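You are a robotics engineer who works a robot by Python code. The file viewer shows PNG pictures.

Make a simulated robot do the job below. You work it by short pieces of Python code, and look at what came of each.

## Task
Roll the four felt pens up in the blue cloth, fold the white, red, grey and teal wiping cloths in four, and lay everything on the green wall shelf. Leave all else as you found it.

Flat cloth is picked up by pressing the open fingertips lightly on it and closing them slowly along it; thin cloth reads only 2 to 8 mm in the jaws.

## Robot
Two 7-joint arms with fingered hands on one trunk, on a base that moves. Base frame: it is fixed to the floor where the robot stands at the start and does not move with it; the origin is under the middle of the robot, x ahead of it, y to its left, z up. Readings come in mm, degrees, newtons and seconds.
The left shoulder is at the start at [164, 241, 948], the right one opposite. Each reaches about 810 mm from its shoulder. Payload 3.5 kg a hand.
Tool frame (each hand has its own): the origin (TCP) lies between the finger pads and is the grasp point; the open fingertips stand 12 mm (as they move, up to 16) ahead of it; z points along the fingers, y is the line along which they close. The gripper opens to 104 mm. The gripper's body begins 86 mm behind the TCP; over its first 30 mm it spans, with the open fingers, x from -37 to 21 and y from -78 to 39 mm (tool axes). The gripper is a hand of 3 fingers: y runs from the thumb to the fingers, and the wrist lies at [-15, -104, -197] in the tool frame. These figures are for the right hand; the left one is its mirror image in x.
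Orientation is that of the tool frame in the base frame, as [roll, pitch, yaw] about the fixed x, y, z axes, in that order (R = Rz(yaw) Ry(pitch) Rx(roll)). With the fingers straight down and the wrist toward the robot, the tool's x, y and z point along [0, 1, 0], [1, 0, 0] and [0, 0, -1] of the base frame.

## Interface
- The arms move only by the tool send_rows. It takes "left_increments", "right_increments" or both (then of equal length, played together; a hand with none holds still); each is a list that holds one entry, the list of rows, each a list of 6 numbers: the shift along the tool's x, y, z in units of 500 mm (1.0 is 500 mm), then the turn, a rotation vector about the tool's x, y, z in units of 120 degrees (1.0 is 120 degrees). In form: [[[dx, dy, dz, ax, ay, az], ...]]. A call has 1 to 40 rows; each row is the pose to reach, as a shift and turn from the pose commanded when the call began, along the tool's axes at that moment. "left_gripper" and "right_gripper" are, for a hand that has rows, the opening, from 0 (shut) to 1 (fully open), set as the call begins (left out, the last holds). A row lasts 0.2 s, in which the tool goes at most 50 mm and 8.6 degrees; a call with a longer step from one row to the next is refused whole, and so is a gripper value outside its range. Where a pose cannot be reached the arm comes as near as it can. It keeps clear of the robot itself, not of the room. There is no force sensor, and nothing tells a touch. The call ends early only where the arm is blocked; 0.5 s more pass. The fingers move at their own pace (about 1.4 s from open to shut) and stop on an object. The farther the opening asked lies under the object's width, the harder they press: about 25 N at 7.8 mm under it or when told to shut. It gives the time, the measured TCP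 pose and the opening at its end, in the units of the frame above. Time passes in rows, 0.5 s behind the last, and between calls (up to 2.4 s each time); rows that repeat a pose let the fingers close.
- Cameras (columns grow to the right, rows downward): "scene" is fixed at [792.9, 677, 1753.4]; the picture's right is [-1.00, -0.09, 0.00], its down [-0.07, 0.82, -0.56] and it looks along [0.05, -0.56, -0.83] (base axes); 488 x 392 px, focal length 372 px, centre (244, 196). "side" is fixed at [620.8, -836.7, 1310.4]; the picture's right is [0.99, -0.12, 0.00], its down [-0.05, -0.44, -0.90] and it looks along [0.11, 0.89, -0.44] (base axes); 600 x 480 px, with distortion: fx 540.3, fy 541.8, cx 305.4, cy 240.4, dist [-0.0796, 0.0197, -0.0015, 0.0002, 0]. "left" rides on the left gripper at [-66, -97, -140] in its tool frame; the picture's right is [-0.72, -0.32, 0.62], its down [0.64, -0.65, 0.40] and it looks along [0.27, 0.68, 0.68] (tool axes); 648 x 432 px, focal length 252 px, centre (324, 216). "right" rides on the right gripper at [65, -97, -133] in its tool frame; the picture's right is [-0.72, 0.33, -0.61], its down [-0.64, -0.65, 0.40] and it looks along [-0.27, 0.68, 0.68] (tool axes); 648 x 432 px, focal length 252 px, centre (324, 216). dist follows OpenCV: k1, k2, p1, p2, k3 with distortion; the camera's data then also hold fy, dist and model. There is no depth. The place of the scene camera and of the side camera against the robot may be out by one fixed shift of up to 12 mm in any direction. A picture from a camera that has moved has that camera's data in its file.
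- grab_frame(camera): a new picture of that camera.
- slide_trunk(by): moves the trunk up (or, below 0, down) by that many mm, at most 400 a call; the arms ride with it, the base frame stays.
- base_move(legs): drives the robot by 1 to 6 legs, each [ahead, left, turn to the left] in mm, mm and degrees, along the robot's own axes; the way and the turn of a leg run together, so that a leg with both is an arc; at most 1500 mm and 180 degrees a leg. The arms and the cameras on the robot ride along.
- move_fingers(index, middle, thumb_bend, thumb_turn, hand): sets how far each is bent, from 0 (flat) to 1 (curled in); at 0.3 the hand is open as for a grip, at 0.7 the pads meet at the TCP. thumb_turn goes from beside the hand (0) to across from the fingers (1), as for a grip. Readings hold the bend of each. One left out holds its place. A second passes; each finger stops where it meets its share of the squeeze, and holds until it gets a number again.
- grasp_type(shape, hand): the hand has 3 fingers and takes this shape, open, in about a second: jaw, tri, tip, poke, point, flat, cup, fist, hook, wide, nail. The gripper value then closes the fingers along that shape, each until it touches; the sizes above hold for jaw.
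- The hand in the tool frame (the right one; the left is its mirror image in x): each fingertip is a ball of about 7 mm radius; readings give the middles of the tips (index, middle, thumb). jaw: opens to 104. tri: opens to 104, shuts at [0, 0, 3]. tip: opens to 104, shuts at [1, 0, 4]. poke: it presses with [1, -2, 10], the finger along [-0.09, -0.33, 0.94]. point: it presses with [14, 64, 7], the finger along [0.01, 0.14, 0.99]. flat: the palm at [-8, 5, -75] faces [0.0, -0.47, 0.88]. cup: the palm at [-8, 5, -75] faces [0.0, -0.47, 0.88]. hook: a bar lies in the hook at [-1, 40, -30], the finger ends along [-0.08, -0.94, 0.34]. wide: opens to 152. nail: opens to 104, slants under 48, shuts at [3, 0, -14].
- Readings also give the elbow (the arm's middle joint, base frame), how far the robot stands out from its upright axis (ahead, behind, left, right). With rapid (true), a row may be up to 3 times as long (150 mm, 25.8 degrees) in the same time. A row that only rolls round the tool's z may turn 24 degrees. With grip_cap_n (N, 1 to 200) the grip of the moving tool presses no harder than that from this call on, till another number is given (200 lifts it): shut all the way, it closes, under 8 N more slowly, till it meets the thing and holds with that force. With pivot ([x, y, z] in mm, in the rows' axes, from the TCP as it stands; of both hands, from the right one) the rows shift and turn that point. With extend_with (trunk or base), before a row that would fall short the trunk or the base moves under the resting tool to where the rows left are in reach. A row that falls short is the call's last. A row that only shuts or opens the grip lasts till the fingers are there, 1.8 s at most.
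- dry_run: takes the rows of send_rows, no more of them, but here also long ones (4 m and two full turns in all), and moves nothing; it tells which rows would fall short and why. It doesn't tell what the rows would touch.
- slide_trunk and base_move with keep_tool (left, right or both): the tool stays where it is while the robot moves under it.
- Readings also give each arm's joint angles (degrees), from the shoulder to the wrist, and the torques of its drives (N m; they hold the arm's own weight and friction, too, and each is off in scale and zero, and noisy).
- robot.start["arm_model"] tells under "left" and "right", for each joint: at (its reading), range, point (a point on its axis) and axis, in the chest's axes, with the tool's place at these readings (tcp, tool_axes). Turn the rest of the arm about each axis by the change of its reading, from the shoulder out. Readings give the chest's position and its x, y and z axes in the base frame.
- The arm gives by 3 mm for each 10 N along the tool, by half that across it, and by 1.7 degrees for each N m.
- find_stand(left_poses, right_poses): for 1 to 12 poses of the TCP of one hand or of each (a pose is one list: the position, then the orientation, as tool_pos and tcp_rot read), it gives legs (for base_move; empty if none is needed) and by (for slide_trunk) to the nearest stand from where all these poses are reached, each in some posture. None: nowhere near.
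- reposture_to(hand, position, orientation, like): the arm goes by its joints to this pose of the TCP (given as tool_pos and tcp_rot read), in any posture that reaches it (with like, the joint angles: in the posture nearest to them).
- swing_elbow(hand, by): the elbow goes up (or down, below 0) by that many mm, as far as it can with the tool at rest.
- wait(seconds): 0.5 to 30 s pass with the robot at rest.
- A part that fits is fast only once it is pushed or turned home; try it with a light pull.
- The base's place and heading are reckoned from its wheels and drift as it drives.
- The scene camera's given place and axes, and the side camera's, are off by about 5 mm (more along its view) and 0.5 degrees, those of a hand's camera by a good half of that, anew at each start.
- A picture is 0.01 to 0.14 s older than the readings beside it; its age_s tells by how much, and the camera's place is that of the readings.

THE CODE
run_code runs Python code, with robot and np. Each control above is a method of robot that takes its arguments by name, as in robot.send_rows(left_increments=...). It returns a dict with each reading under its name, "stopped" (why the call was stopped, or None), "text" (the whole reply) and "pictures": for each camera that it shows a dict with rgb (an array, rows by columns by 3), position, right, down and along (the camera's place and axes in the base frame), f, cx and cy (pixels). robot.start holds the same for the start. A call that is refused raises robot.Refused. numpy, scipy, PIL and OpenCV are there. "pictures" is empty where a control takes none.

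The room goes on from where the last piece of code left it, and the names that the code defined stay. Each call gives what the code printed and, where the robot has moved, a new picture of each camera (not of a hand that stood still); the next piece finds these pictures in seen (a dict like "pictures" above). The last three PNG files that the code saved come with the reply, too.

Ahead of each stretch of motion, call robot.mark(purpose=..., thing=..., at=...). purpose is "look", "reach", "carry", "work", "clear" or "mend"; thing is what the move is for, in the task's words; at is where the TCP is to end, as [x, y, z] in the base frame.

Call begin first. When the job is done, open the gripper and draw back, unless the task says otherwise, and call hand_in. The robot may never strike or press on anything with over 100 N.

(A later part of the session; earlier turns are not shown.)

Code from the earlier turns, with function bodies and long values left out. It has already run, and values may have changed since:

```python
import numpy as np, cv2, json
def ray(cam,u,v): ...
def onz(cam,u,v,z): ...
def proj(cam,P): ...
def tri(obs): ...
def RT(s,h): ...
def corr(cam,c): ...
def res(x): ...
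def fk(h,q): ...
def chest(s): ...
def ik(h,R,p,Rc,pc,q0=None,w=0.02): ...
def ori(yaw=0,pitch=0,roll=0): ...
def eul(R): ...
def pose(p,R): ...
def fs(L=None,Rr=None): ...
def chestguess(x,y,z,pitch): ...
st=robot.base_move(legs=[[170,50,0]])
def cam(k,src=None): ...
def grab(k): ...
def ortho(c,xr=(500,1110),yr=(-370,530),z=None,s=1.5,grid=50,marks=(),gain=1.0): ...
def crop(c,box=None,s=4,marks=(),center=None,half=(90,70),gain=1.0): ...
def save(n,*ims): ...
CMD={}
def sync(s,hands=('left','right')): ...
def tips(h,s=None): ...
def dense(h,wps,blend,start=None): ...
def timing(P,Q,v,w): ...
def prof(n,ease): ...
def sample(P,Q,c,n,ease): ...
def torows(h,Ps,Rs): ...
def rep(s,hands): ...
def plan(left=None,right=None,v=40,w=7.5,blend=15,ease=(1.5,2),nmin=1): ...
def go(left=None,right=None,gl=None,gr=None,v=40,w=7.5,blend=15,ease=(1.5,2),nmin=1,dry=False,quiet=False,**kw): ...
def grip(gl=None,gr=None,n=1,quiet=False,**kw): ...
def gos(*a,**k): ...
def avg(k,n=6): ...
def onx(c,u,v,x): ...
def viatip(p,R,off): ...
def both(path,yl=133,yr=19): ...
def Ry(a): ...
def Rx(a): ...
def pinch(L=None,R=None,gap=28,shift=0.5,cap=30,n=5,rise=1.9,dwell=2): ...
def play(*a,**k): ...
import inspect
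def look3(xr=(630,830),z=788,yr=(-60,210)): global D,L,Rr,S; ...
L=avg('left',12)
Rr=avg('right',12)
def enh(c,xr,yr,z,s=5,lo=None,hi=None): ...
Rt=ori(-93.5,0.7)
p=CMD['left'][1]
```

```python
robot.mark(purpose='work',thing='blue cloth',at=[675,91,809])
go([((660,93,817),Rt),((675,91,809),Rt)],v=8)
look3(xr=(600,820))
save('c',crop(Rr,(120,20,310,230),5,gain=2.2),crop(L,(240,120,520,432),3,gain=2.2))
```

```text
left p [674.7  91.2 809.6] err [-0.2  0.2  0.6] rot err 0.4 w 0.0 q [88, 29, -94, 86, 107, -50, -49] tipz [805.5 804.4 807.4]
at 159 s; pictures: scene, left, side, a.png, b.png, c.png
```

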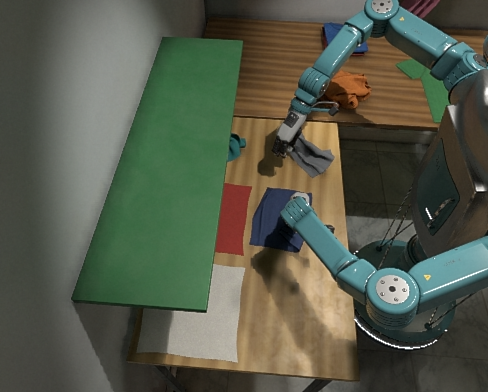

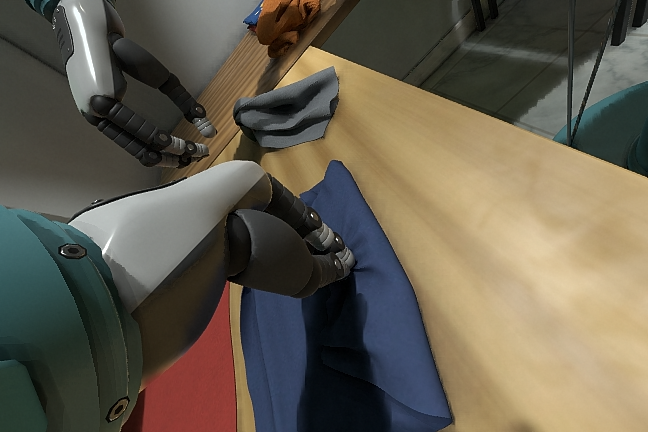

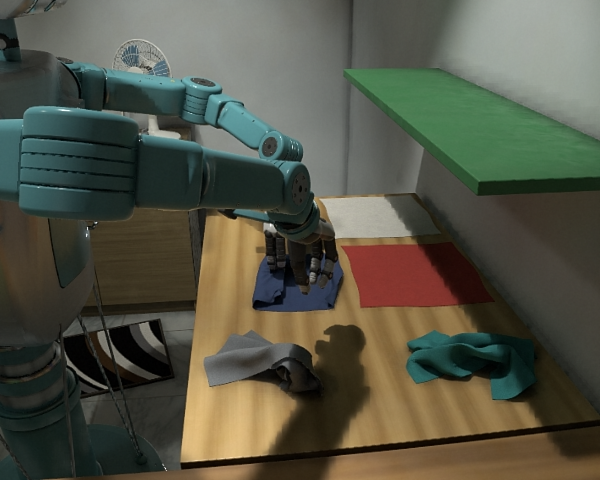

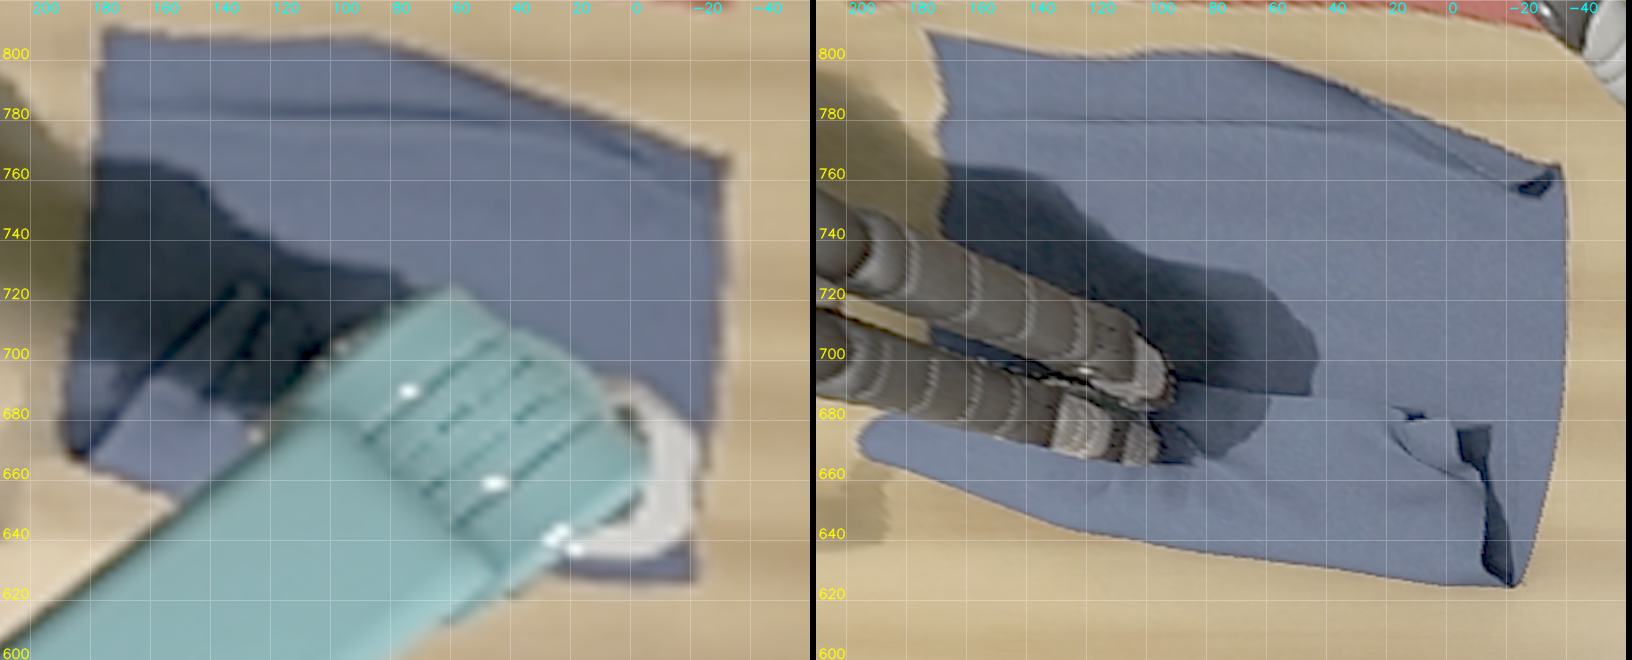

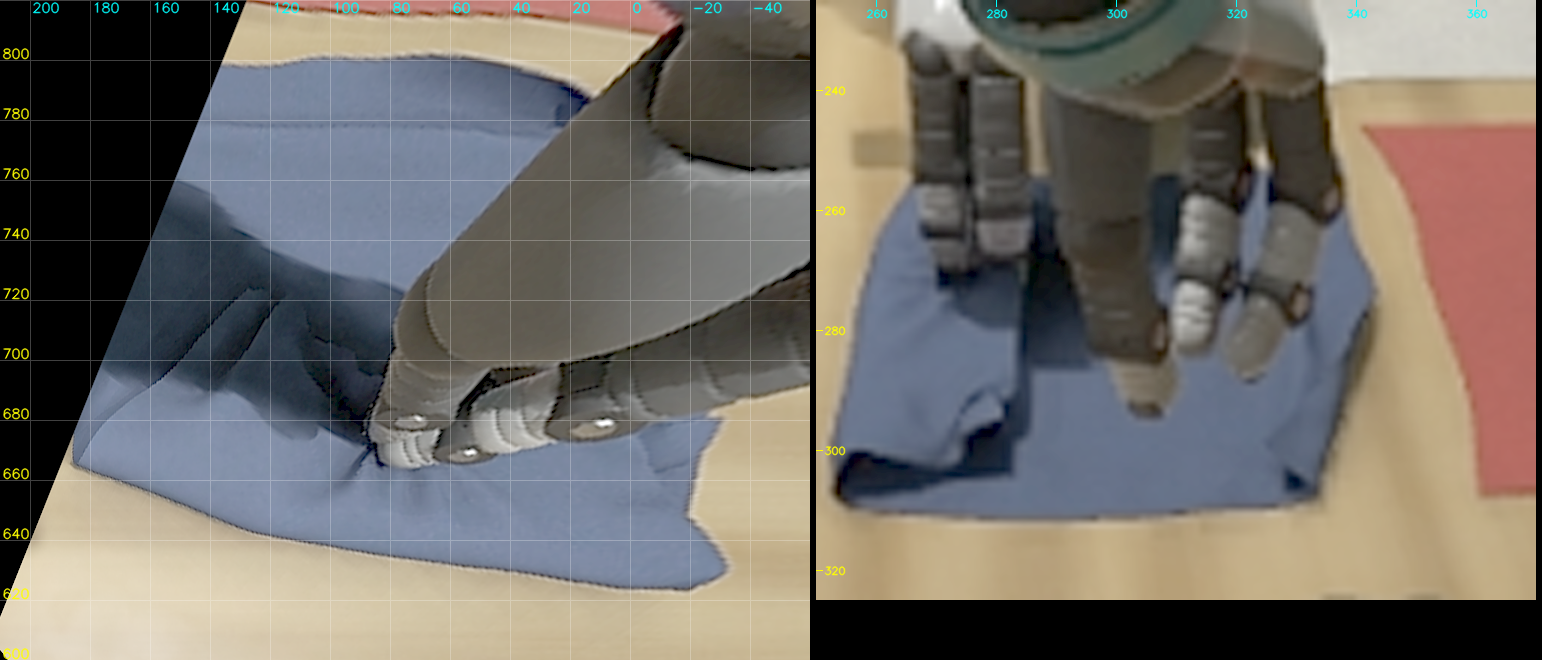

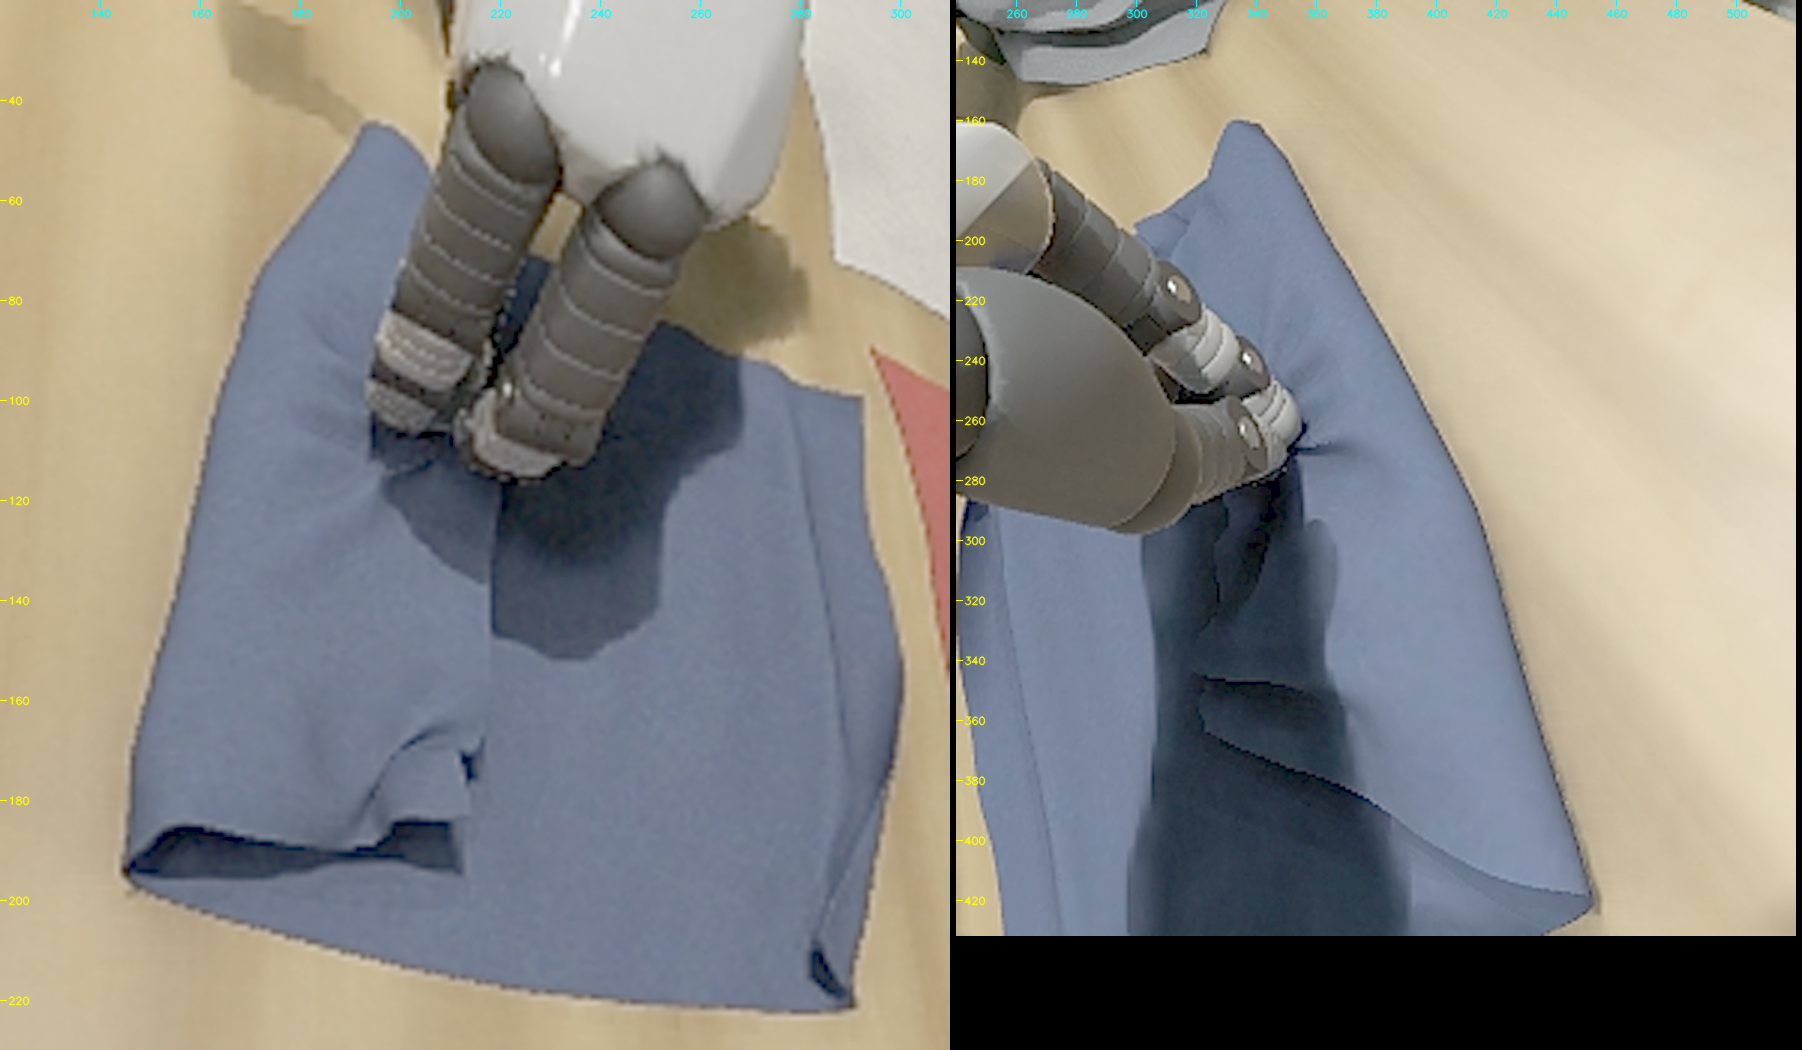

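```python
robot.mark(purpose='clear',thing='blue cloth',at=[690,105,830])
grip(gl=28)
go([((677,91,824),Rt),((695,108,832),ori(-90))],v=14)
look3(xr=(600,820))
from scipy.spatial.transform import Rotation as Rot
def Rax(a,deg): 
    a=np.array(a,float);a/=np.linalg.norm(a); return Rot.from_rotvec(a*np.radians(deg)).as_matrix()
ax=np.array([0.148,0.989,0])
print(chest(st))
print(st['left_joint angles'],st['right_joint angles'])
print([ (j['range']) for j in robot.start['arm_model']['right']['joints']] if 'joints' in robot.start['arm_model']['right'] else robot.start['arm_model']['right'].keys())
Rc,pc=chest(st)
print(ik('right',ori(70),np.array([765,-3,792.]),Rc,pc,np.array(st['right_joint angles'])))
print(ik('right',ori(70),np.array([765,-3,792.]),Rc,pc,np.array(st['left_joint angles'])))
```

```text
left p [674.8  91.1 809.6] err [-0.1  0.1  0.6] rot err 0.3 w 28.6 q [88, 29, -94, 86, 107, -50, -49] tipz [806.3 805.4 806.5]
left p [694.8 107.7 833. ] err [-0.2 -0.3  1. ] rot err 0.2 w 28.0 q [90, 31, -93, 84, 108, -52, -47] tipz [829.5 828.5 830.1]
(array([[ 1. , -0. ,  0.2],
       [ 0. ,  1. ,  0. ],
       [-0.2,  0. ,  1. ]]), array([ 239.7,   48.4, 1135.1]))
[90.4, 30.8, -93.1, 84.4, 108.1, -52.1, -46.8] [115.6, 46.1, -120.1, 103.3, -88.9, 32.0, -173.0]
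dict_keys(['at', 'range', 'point', 'axis', 'slides', 'tcp', 'tool_axes'])
(array([ 111.4,   16.7, -137. ,   85.5,  -90.1,    8.7, -172. ]), np.float64(39.53964993633382), array([[ 259.6, -125.1, 1131.3],
       [ 259.7, -192.1, 1131.3],
       [ 345. , -218. , 1146.8],
       [ 553.2, -259.8, 1163.5],
       [ 614.7, -213.4, 1110.4],
       [ 689.7,  -94.2,  983.8],
       [ 710.6,  -65.8,  941.5]]), np.float64(6.331547695026529e-07))
(array([ 71.6,  20.7, -65.8,  68.7,  79.4, -58.9, -33.4]), np.float64(0.002457435407981749), array([[ 259.6, -125.1, 1131.3],
       [ 259.7, -192.1, 1131.3],
       [ 333.5, -224. , 1089.7],
       [ 519.4, -273.9,  998.5],
       [ 602.5, -232.8,  985.8],
       [ 743.5, -106.3,  989.1],
       [ 754.8,  -75.1,  945.2]]), np.float64(43.717799847698465))
at 162 s; pictures: scene, left, side, a.png, b.png
```

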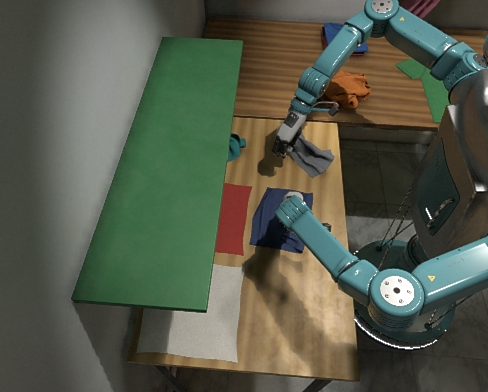

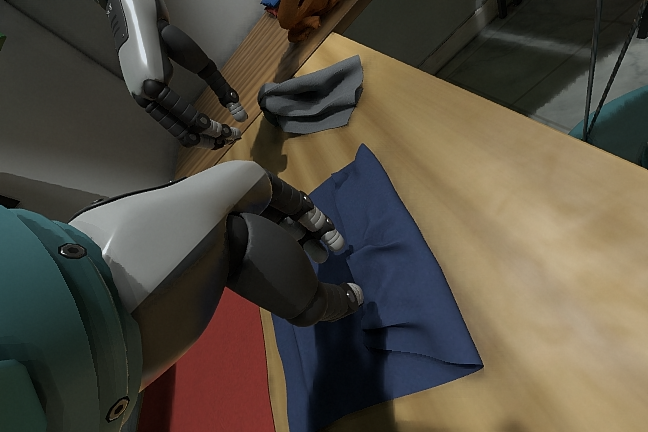

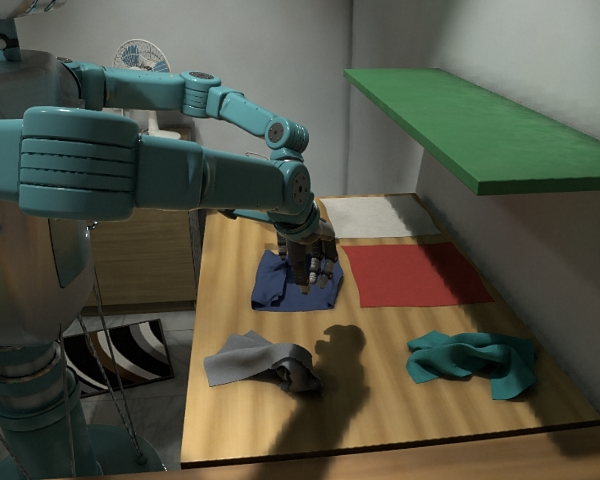

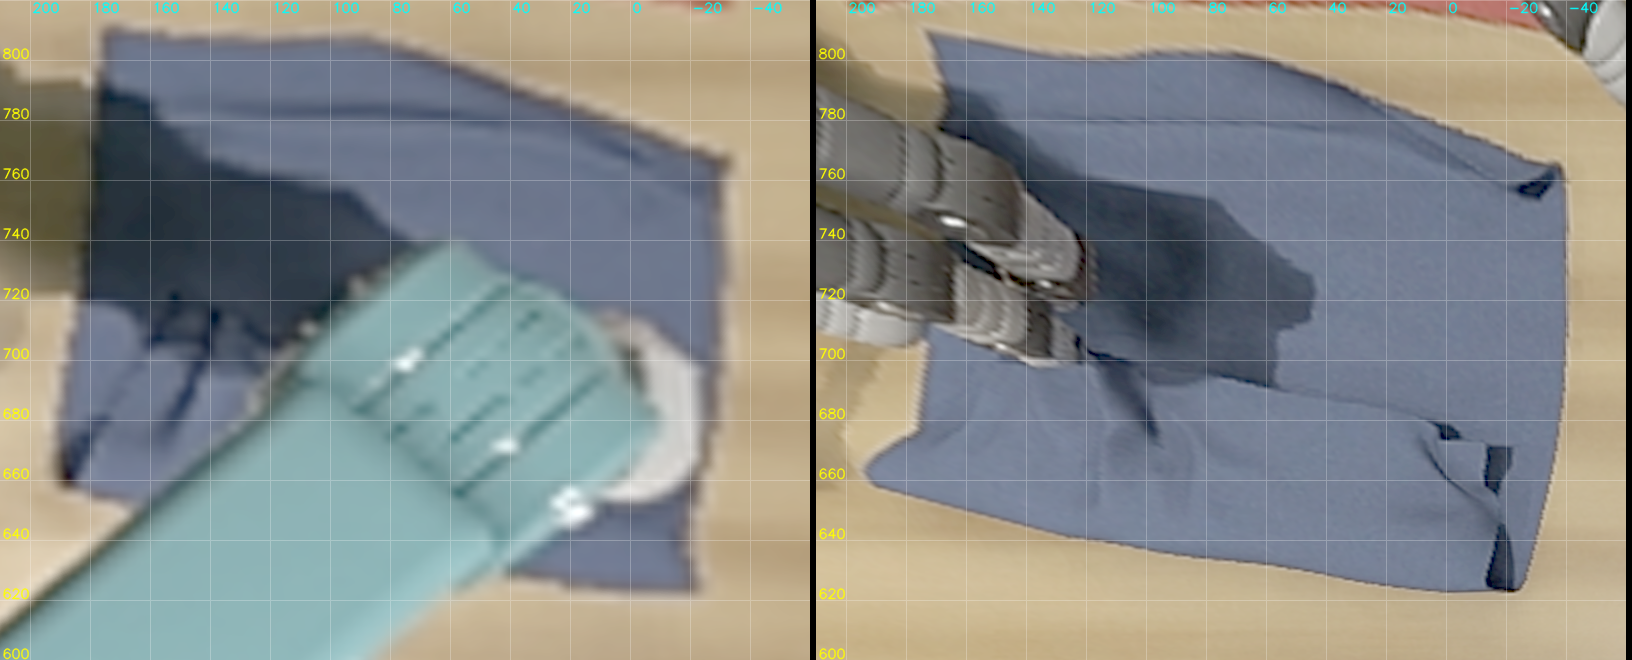

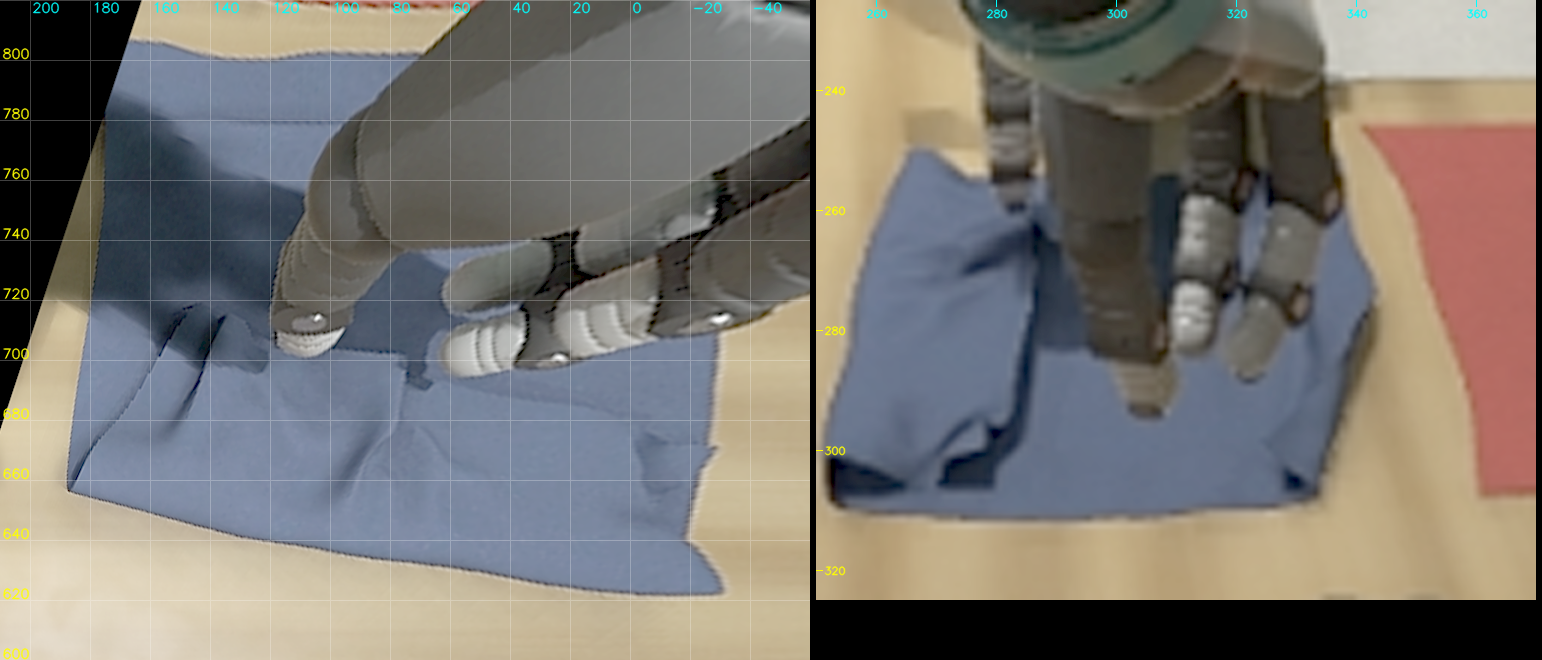

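```python
print(robot.start['arm_model']['right']['range'])
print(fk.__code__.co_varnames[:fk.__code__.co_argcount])
q0=np.array(st['right_joint angles'])
tgt=np.array([752,-35,875.])
q1=ik('right',ori(70),tgt,Rc,pc,np.array([85,25,-85,75,100,-52,-45.]))[0]
print(q1)
for t in np.linspace(0,1,11):
    out=fk('right',q0+(q1-q0)*t,Rc,pc)
    R_,p_=out[0],out[1]
    if np.shape(R_)!=(3,3): R_,p_=p_,R_
    print(round(t,1),np.round(p_),'z',np.round(R_[:,2],2),'cam',np.round(p_+R_@[65,-97,-133]),'wrist',np.round(p_+R_@[-15,-104,-197]))
```

```text
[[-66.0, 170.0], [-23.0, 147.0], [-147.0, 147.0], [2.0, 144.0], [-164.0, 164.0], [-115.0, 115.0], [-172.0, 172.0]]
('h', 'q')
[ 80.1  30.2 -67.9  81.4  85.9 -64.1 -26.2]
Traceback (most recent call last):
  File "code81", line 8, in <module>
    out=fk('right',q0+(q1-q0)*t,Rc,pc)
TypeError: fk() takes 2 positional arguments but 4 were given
at 162 s; pictures: none, as the robot has not moved
```

```python
def FK(h,q,Rc,pc):
    out=fk(h,q)
    R_,p_=out[0],out[1]
    if np.shape(R_)!=(3,3): R_,p_=p_,R_
    return Rc@R_, pc+Rc@p_
print(FK('right',q0,Rc,pc))
for t in np.linspace(0,1,11):
    R_,p_=FK('right',q0+(q1-q0)*t,Rc,pc)
    print(round(t,1),np.round(p_),'z',np.round(R_[:,2],2),'cam',np.round(p_+R_@[65,-97,-133]),'wrist',np.round(p_+R_@[-15,-104,-197]))
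```

```text
(array([[-0.8,  0.6,  0. ],
       [ 0.6,  0.8, -0. ],
       [-0. ,  0. , -1. ]]), array([ 718. , -110. ,  879.9]))
0.0 [ 718. -110.  880.] z [ 0. -0. -1.] cam [ 605. -142. 1013.] wrist [ 661. -199. 1077.]
0.1 [716. -32. 925.] z [-0.2  0.5 -0.9] cam [ 626.  -95. 1063.] wrist [ 670. -186. 1079.]
0.2 [736.  21. 989.] z [-0.2  0.8 -0.5] cam [ 664.  -78. 1117.] wrist [ 678. -174. 1081.]
0.3 [ 777.   38. 1052.] z [-0.1  1.  -0.1] cam [ 714.  -93. 1153.] wrist [ 685. -163. 1083.]
0.4 [ 829.   22. 1094.] z [0.2 0.9 0.3] cam [ 761. -129. 1156.] wrist [ 692. -154. 1085.]
0.5 [ 879.  -15. 1100.] z [0.6 0.6 0.5] cam [ 791. -167. 1126.] wrist [ 699. -147. 1085.]
0.6 [ 911.  -57. 1067.] z [0.9 0.2 0.4] cam [ 795. -190. 1072.] wrist [ 705. -141. 1085.]
0.7 [ 915.  -85. 1007.] z [ 1.  -0.1  0. ] cam [ 772. -189. 1018.] wrist [ 712. -137. 1084.]
0.8 [884. -89. 940.] z [ 0.8 -0.2 -0.5] cam [ 731. -166.  984.] wrist [ 718. -135. 1082.]
0.9 [826. -69. 890.] z [ 0.5 -0.2 -0.8] cam [ 688. -132.  982.] wrist [ 724. -135. 1078.]
1.0 [752. -35. 875.] z [-0.  0. -1.] cam [ 658. -104. 1008.] wrist [ 730. -138. 1072.]
at 162 s; pictures: none, as the robot has not moved
```

```python
robot.mark(purpose='reach',thing='blue cloth',at=[712,-75,865])
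tgt=np.array([712,-75,865.])
q1=ik('right',ori(70),tgt,Rc,pc,np.array([85,25,-85,85,95,-52,-35.]))[0]
print(q1,eul(ori(70)))
try:
    r=robot.reposture_to(hand='right',position=[float(x) for x in tgt],orientation=[float(x) for x in eul(ori(70))],like=[float(x) for x in q1])
    st=r; sync(st); print(r['text'][:1500])
except robot.Refused as e:
    print('refused',e)
```

```text
[ 75.9  40.8 -67.   94.4  85.8 -62.7 -23.9] [180.0, 0.0, 160.00000000000003]
time: 166.9
left_tool_pos: [694.4, 107.7, 832.8]
left_tcp_rot: [179.8, -0.1, -0.1]
left_gripper_width: 28.0
left_shape: jaw
left_bend: [0.59, 0.59, 0.59, 1.0]
left_fingertips: [[-6.1, 21.1, 3.6], [10.8, 21.7, 4.6], [-0.4, -21.7, 2.8]]
left_joint angles: [90.4, 30.8, -93.1, 84.5, 108.0, -52.1, -46.7]
left_joint torques: [15.09, 0.36, 7.0, 0.58, 0.35, 0.34, -0.01]
left_elbow: [528.0, 419.0, 1079.0]
right_tool_pos: [712.5, -74.6, 865.3]
right_tcp_rot: [179.9, 0.2, 160.0]
right_gripper_width: 14.6
right_shape: jaw
right_bend: [0.65, 0.64, 0.64, 1.0]
right_fingertips: [[6.1, 13.7, 3.5], [-11.1, 14.2, 3.8], [0.3, -15.5, 3.4]]
right_joint angles: [74.7, 40.4, -65.2, 94.5, 84.7, -63.7, -23.9]
right_joint torques: [11.89, 2.63, 6.39, 2.29, 0.37, 0.54, -0.06]
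right_elbow: [486.0, -367.0, 1032.0]
trunk travel left (down, up): [-230.0, 524.0]
robot x, y, heading: [170.4, 49.4, -0.1]
stands out: [590.0, 240.0, 440.0, 490.0]
chest position: [239.7, 48.4, 1135.0]
chest axes: [[0.9815, 0.0014, -0.1913], [-0.0014, 1.0, 0.0], [0.1913, 0.0003, 0.9815]]
at 167 s; pictures: scene, right, side
```

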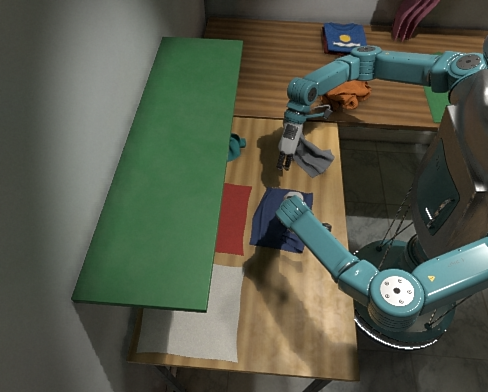

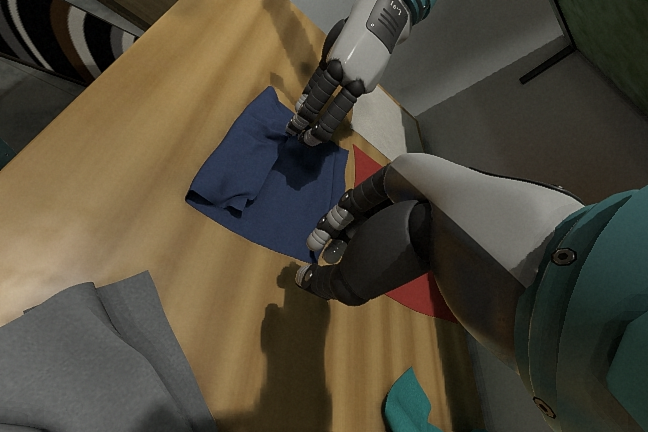

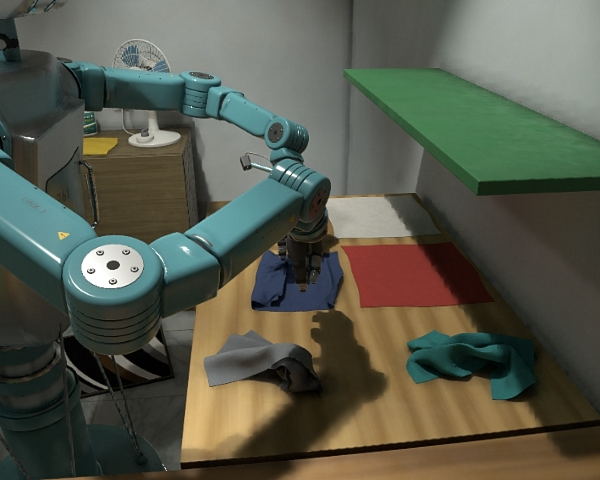

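```python
nn=np.array([0.989,-0.148,0]); Q=np.array([684,90,0.])
PL=np.array([795,148,0.]); PR=np.array([767,3,0.])
RL=ori(-80,0.7); RR=ori(67,0.5)
dL=(PL-Q)@nn; dR=(PR-Q)@nn; fL=PL-dL*nn; fR=PR-dR*nn
prof=[(0.92,815,5),(0.68,843,15),(0.26,863,25),(-0.2,858,33),(-0.55,828,40),(-0.70,806,42)]
def wp(f,d,R0,s,z,th):
    p=f+nn*d*s; return ((p[0],p[1],z),Rax(ax,-th)@R0)
FL=[wp(fL,dL,RL,*a) for a in prof]; FR=[wp(fR,dR,RR,*a) for a in prof]
print([np.round(w[0]) for w in FL],[np.round(w[0]) for w in FR])
AL=[((790,146,815),RL),((795,148,802),RL)]; AR=[((762,-2,818),RR),((767,3,801),RR)]
if go(AL+[((795,148,791.2),)]+FL,AR+[((767,3,790.3),)]+FR,dry=True):
    robot.mark(purpose='reach',thing='blue cloth',at=[781,75,791])
    go(AL,AR,gl=28,gr=28,v=30)
    look3(xr=(620,840))
```

```text
[array([787., 149., 815.]), array([763., 153., 843.]), array([721., 159., 863.]), array([675., 166., 858.]), array([640., 171., 828.]), array([625., 173., 806.])] [array([759.,   4., 815.]), array([737.,   7., 843.]), array([698.,  13., 863.]), array([654.,  20., 858.]), array([621.,  25., 828.]), array([607.,  27., 806.])]
Traceback (most recent call last):
  File "code84", line 11, in <module>
    if go(AL+[((795,148,791.2),)]+FL,AR+[((767,3,790.3),)]+FR,dry=True):
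       ~~^^^^^^^^^^^^^^^^^^^^^^^^^^^^^^^^^^^^^^^^^^^^^^^^^^^^^^^^^^^^^^
  File "code11", line 108, in go
    return play(plan(left,right,v,w,blend,ease,nmin),{'left':gl,'right':gr},dry,quiet,**kw)
                ~~~~^^^^^^^^^^^^^^^^^^^^^^^^^^^^^^^^
  File "code11", line 105, in plan
    while prof(n,ease).sum()<T*prof(n,ease).max()-1e-6:n+=1
          ~~~~^^^^^^^^
TypeError: 'list' object is not callable
at 167 s; pictures: none, as the robot has not moved
```

```python
def prof(n,ease):
    k=np.arange(n)+.5;v=np.minimum(1,np.minimum(k/ease[0] if ease[0] else 9,(n-k)/ease[1] if ease[1] else 9))*np.ones(n)
    return v
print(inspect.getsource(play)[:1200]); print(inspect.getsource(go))
ok=go(AL+[((795,148,791.2),)]+FL,AR+[((767,3,790.3),)]+FR,dry=True)
if ok is True:
    robot.mark(purpose='reach',thing='blue cloth',at=[781,75,791])
    go(AL,AR,gl=28,gr=28,v=30)
    look3(xr=(620,840))
```

```text
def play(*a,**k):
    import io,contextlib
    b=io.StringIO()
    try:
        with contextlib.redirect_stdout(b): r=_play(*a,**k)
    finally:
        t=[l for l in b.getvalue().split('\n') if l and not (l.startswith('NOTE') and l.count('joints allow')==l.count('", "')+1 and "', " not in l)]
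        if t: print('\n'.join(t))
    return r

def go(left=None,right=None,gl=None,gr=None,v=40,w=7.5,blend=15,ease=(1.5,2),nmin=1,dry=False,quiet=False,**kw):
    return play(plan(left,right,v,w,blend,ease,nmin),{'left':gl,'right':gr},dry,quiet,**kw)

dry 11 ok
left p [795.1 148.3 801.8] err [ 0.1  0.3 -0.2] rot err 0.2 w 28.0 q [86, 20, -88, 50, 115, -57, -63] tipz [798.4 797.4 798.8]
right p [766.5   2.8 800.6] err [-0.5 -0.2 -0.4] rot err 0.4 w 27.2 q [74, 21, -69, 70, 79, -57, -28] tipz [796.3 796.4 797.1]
at 169 s; pictures: scene, right, left, side, a.png, b.png
```

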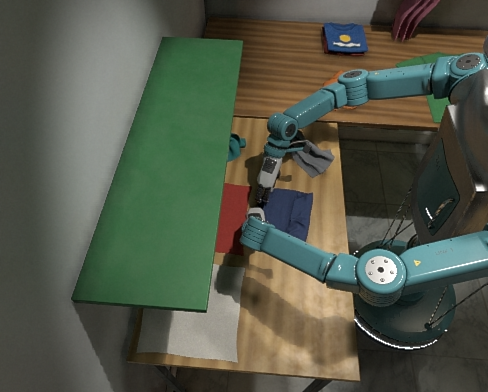

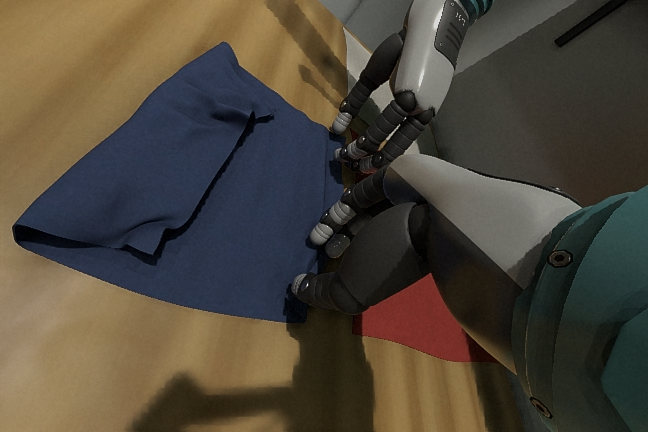

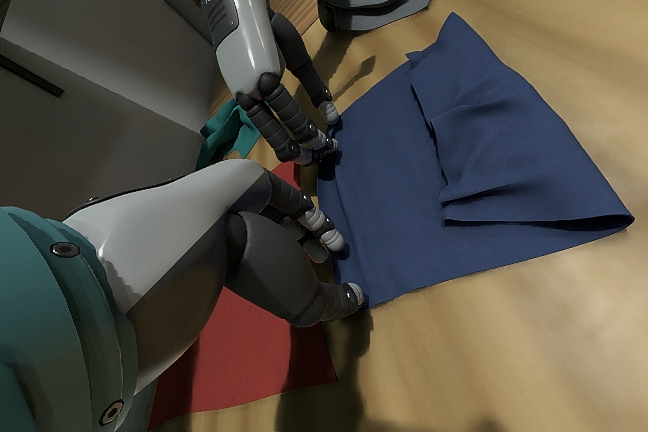

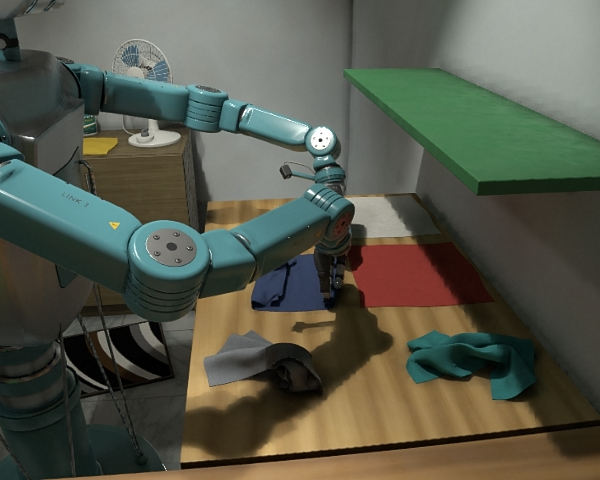

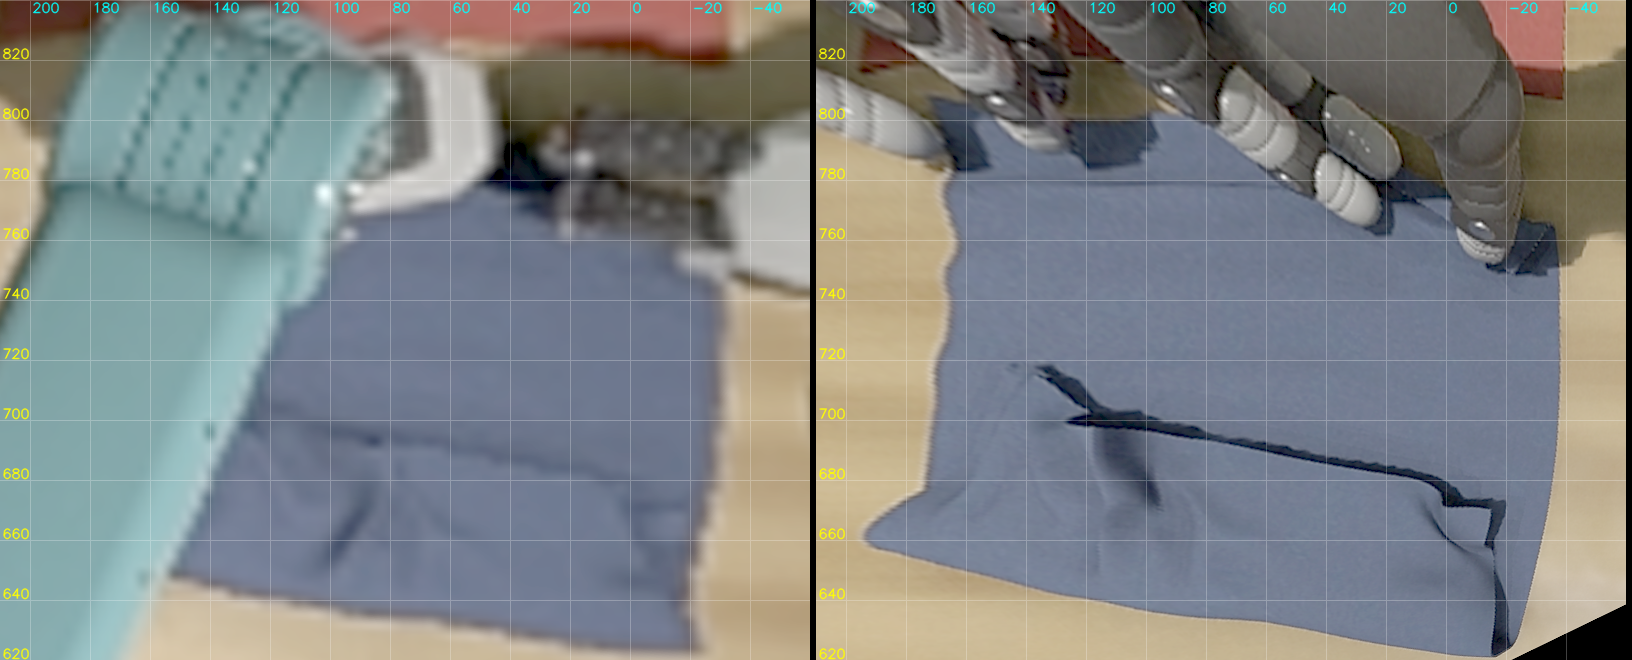

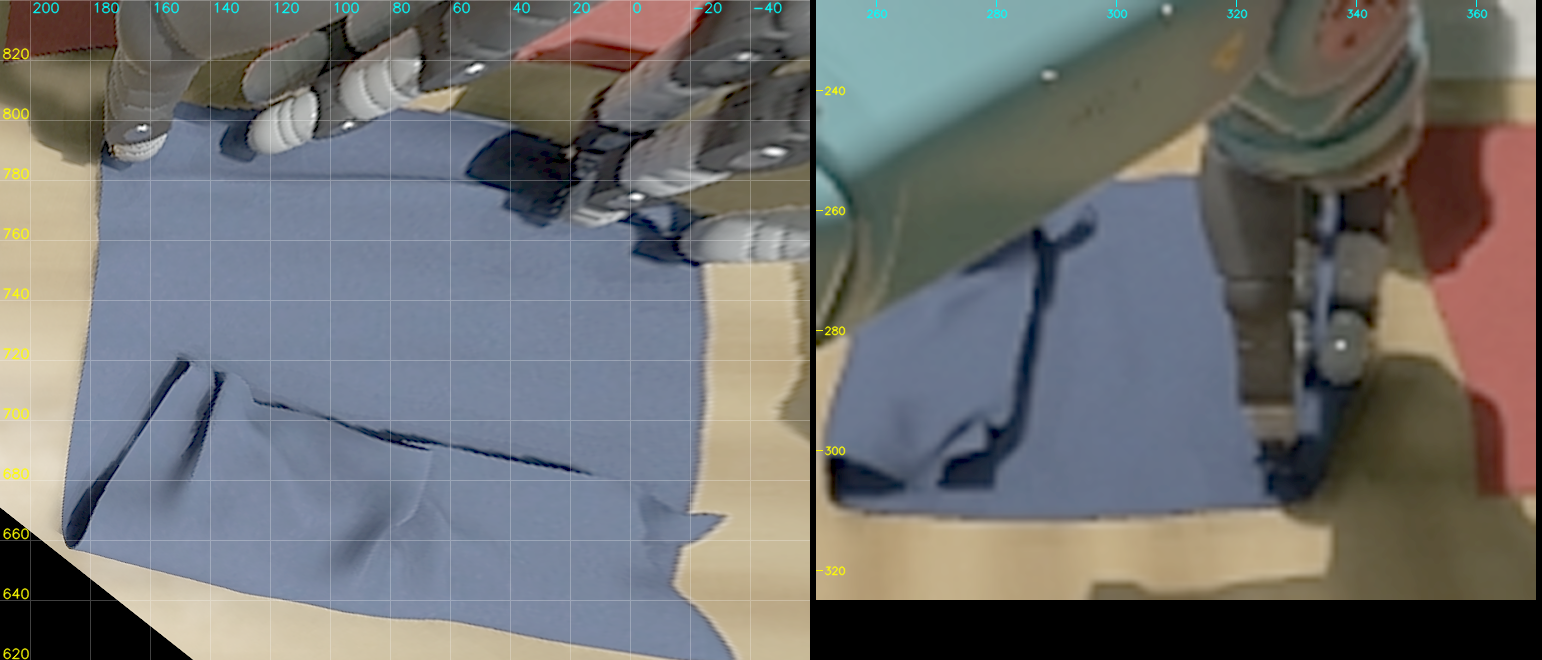

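```python
go([((794,145,791.2),)],[((767,3,790.3),)],v=5)
pinch(L=1,R=1,gap=28,shift=0.5,cap=30)
PL=CMD['left'][1]*[1,1,0]; PR=CMD['right'][1]*[1,1,0]
dL=(PL-Q)@nn; dR=(PR-Q)@nn; fL=PL-dL*nn; fR=PR-dR*nn
print(PL,PR,dL,dR)
arcp=[(0.93,813,4),(0.68,843,15),(0.26,863,25),(-0.2,858,33),(-0.55,828,40),(-0.70,806,42)]
FL=[wp(fL,dL,RL,*a) for a in arcp]; FR=[wp(fR,dR,RR,*a) for a in arcp]
robot.mark(purpose='work',thing='blue cloth',at=[618,98,806])
go(FL[:1],FR[:1],v=8,ease=(4,2))
look3(xr=(620,840))
```

```text
left p [794.4 145.9 793.2] err [0.4 0.9 2. ] rot err 0.3 w 28.3 q [85, 20, -88, 49, 115, -56, -64] tipz [789.8 788.8 790.2]
right p [766.4   3.4 792.1] err [-0.6  0.4  1.8] rot err 0.2 w 27.7 q [73, 21, -69, 69, 79, -56, -29] tipz [787.9 787.9 788.6]
left w 0.0 tips [[-5.1, 3.4, 3.7], [13.2, 0.8, 3.4], [1.6, -8.4, 3.0]] err [0.2 0.5 0.2]
right w 0.0 tips [[6.3, 1.4, 4.4], [-10.9, 0.3, 4.5], [-0.3, -9.7, 3.3]] err [-0.7  0.   0.7]
[796.4 131.2   0. ] [772.5  15.9   0. ] 105.09452261122951 98.46564377368829
left p [788.8 133.2 812.5] err [-0.4  0.9 -0.5] rot err 0.5 w 0.0 q [88, 24, -91, 60, 112, -51, -57] tipz [808.3 810.5 809.2]
right p [765.7  16.3 812.4] err [ 0.  -0.6 -0.6] rot err 0.5 w 0.0 q [74, 22, -69, 75, 74, -56, -22] tipz [807.7 808.7 808.9]
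at 173 s; pictures: scene, right, left, side, a.png, b.png
```

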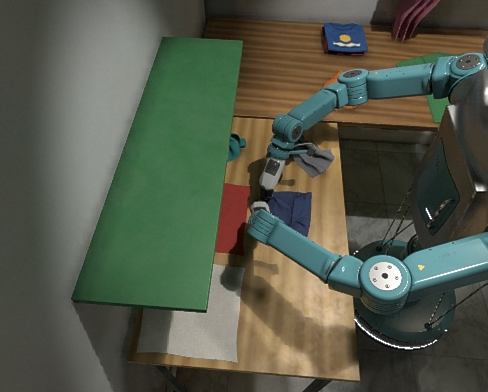

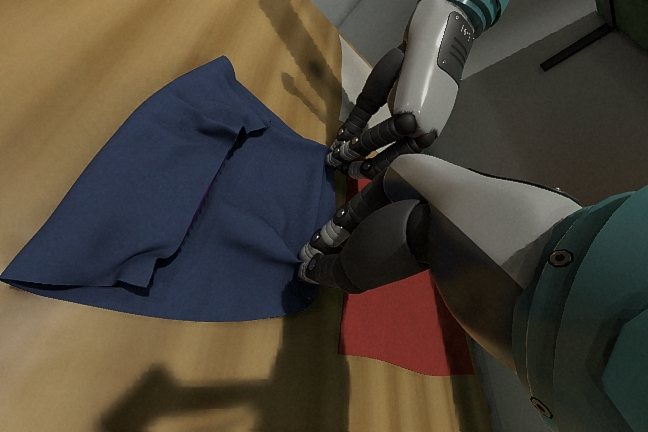

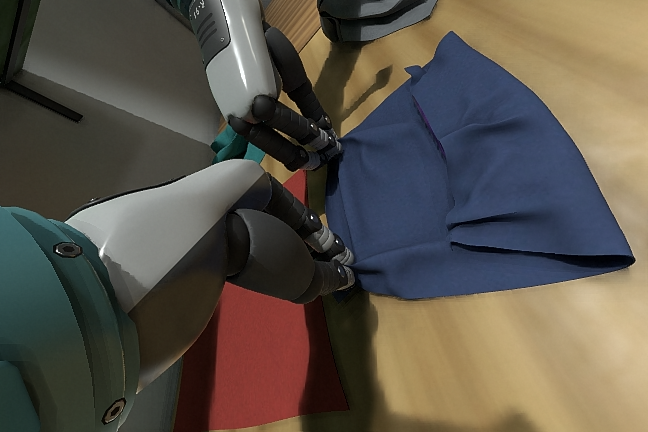

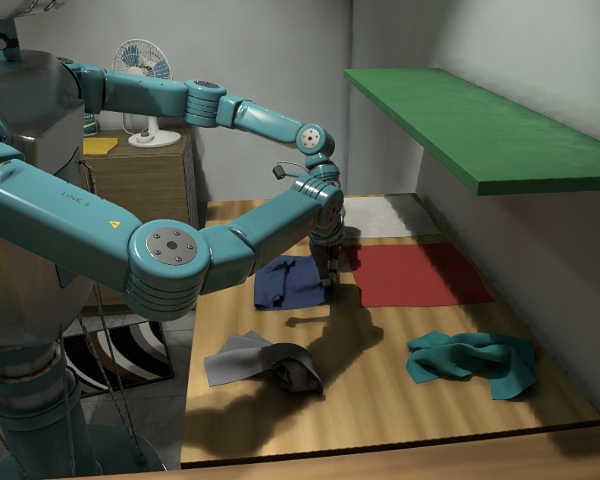

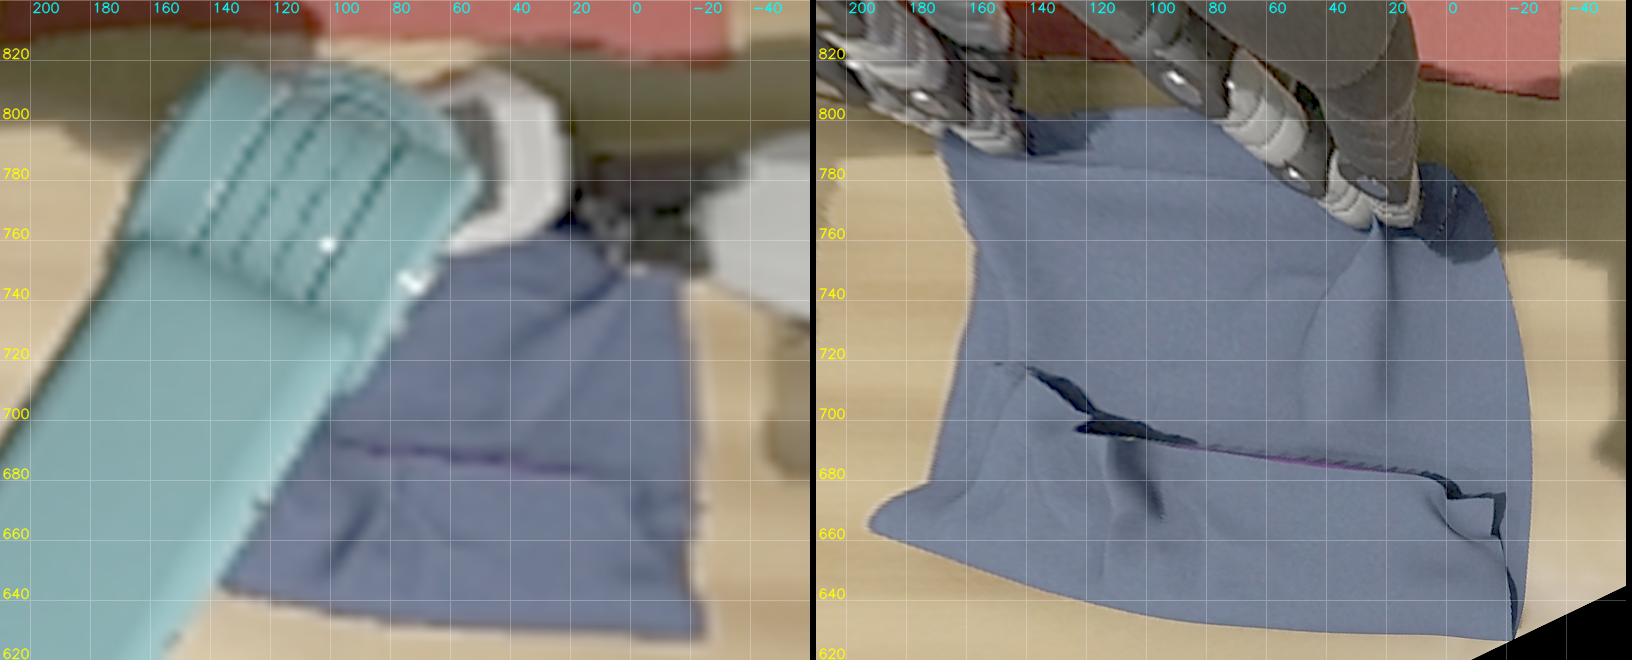

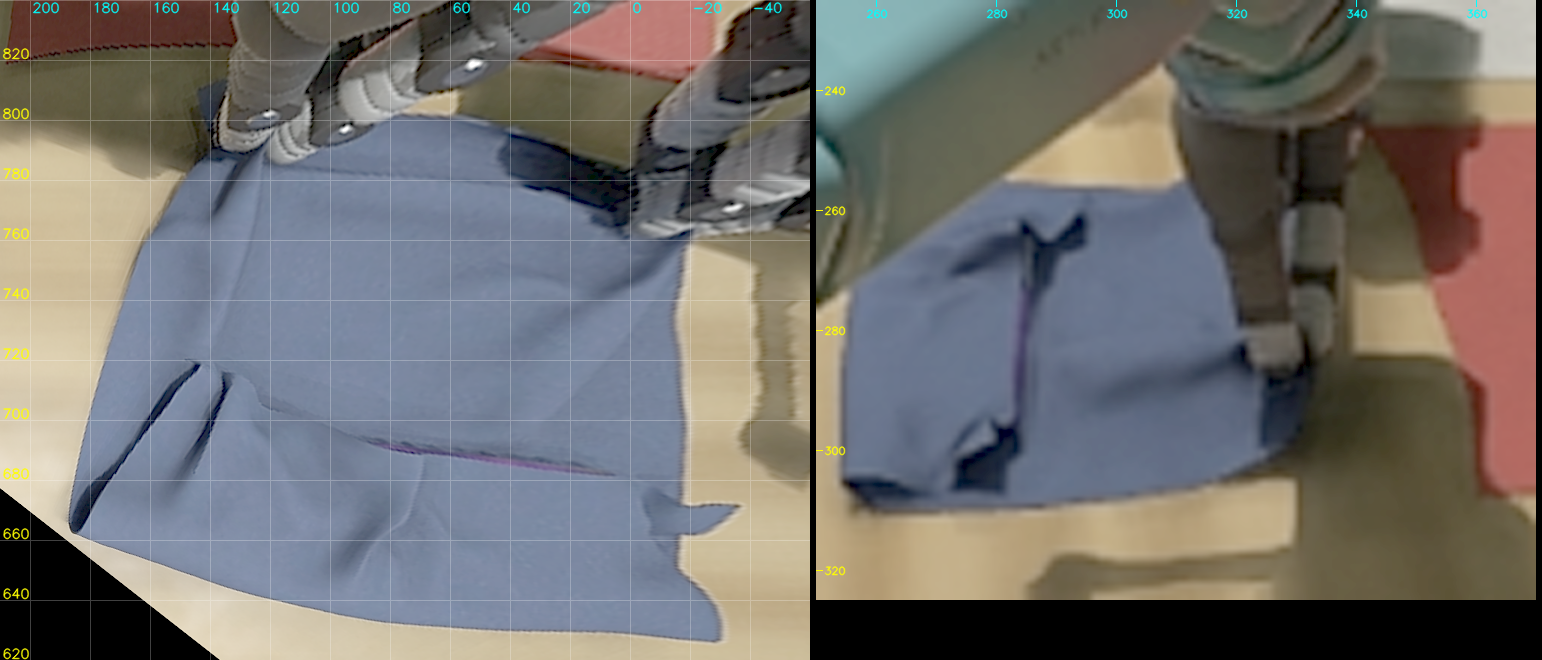

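```python
arcp=[(0.66,843,15),(0.25,863,25),(-0.2,858,33),(-0.52,830,40),(-0.66,808,42)]
FL=[wp(fL,dL,RL,*a) for a in arcp]; FR=[wp(fR,dR,RR,*a) for a in arcp]
gos(FL,FR,v=22,w=5,blend=10,ease=(2,3))
look3(xr=(570,790))
```

```text
left p [623.7 157.3 808. ] err [-0.2  0.3  0. ] rot err 0.3 w 0.0 q [56, 59, -83, 129, 4, -28, 9] tipz [801.2 812.2 804.1]
right p [610.8  40.3 807.8] err [-0.   0.2 -0.2] rot err 0.2 w 0.0 q [51, 31, -84, 128, -9, -66, 17] tipz [801.5 810.3 803.9]
at 179 s; pictures: scene, right, left, side, a.png, b.png
```

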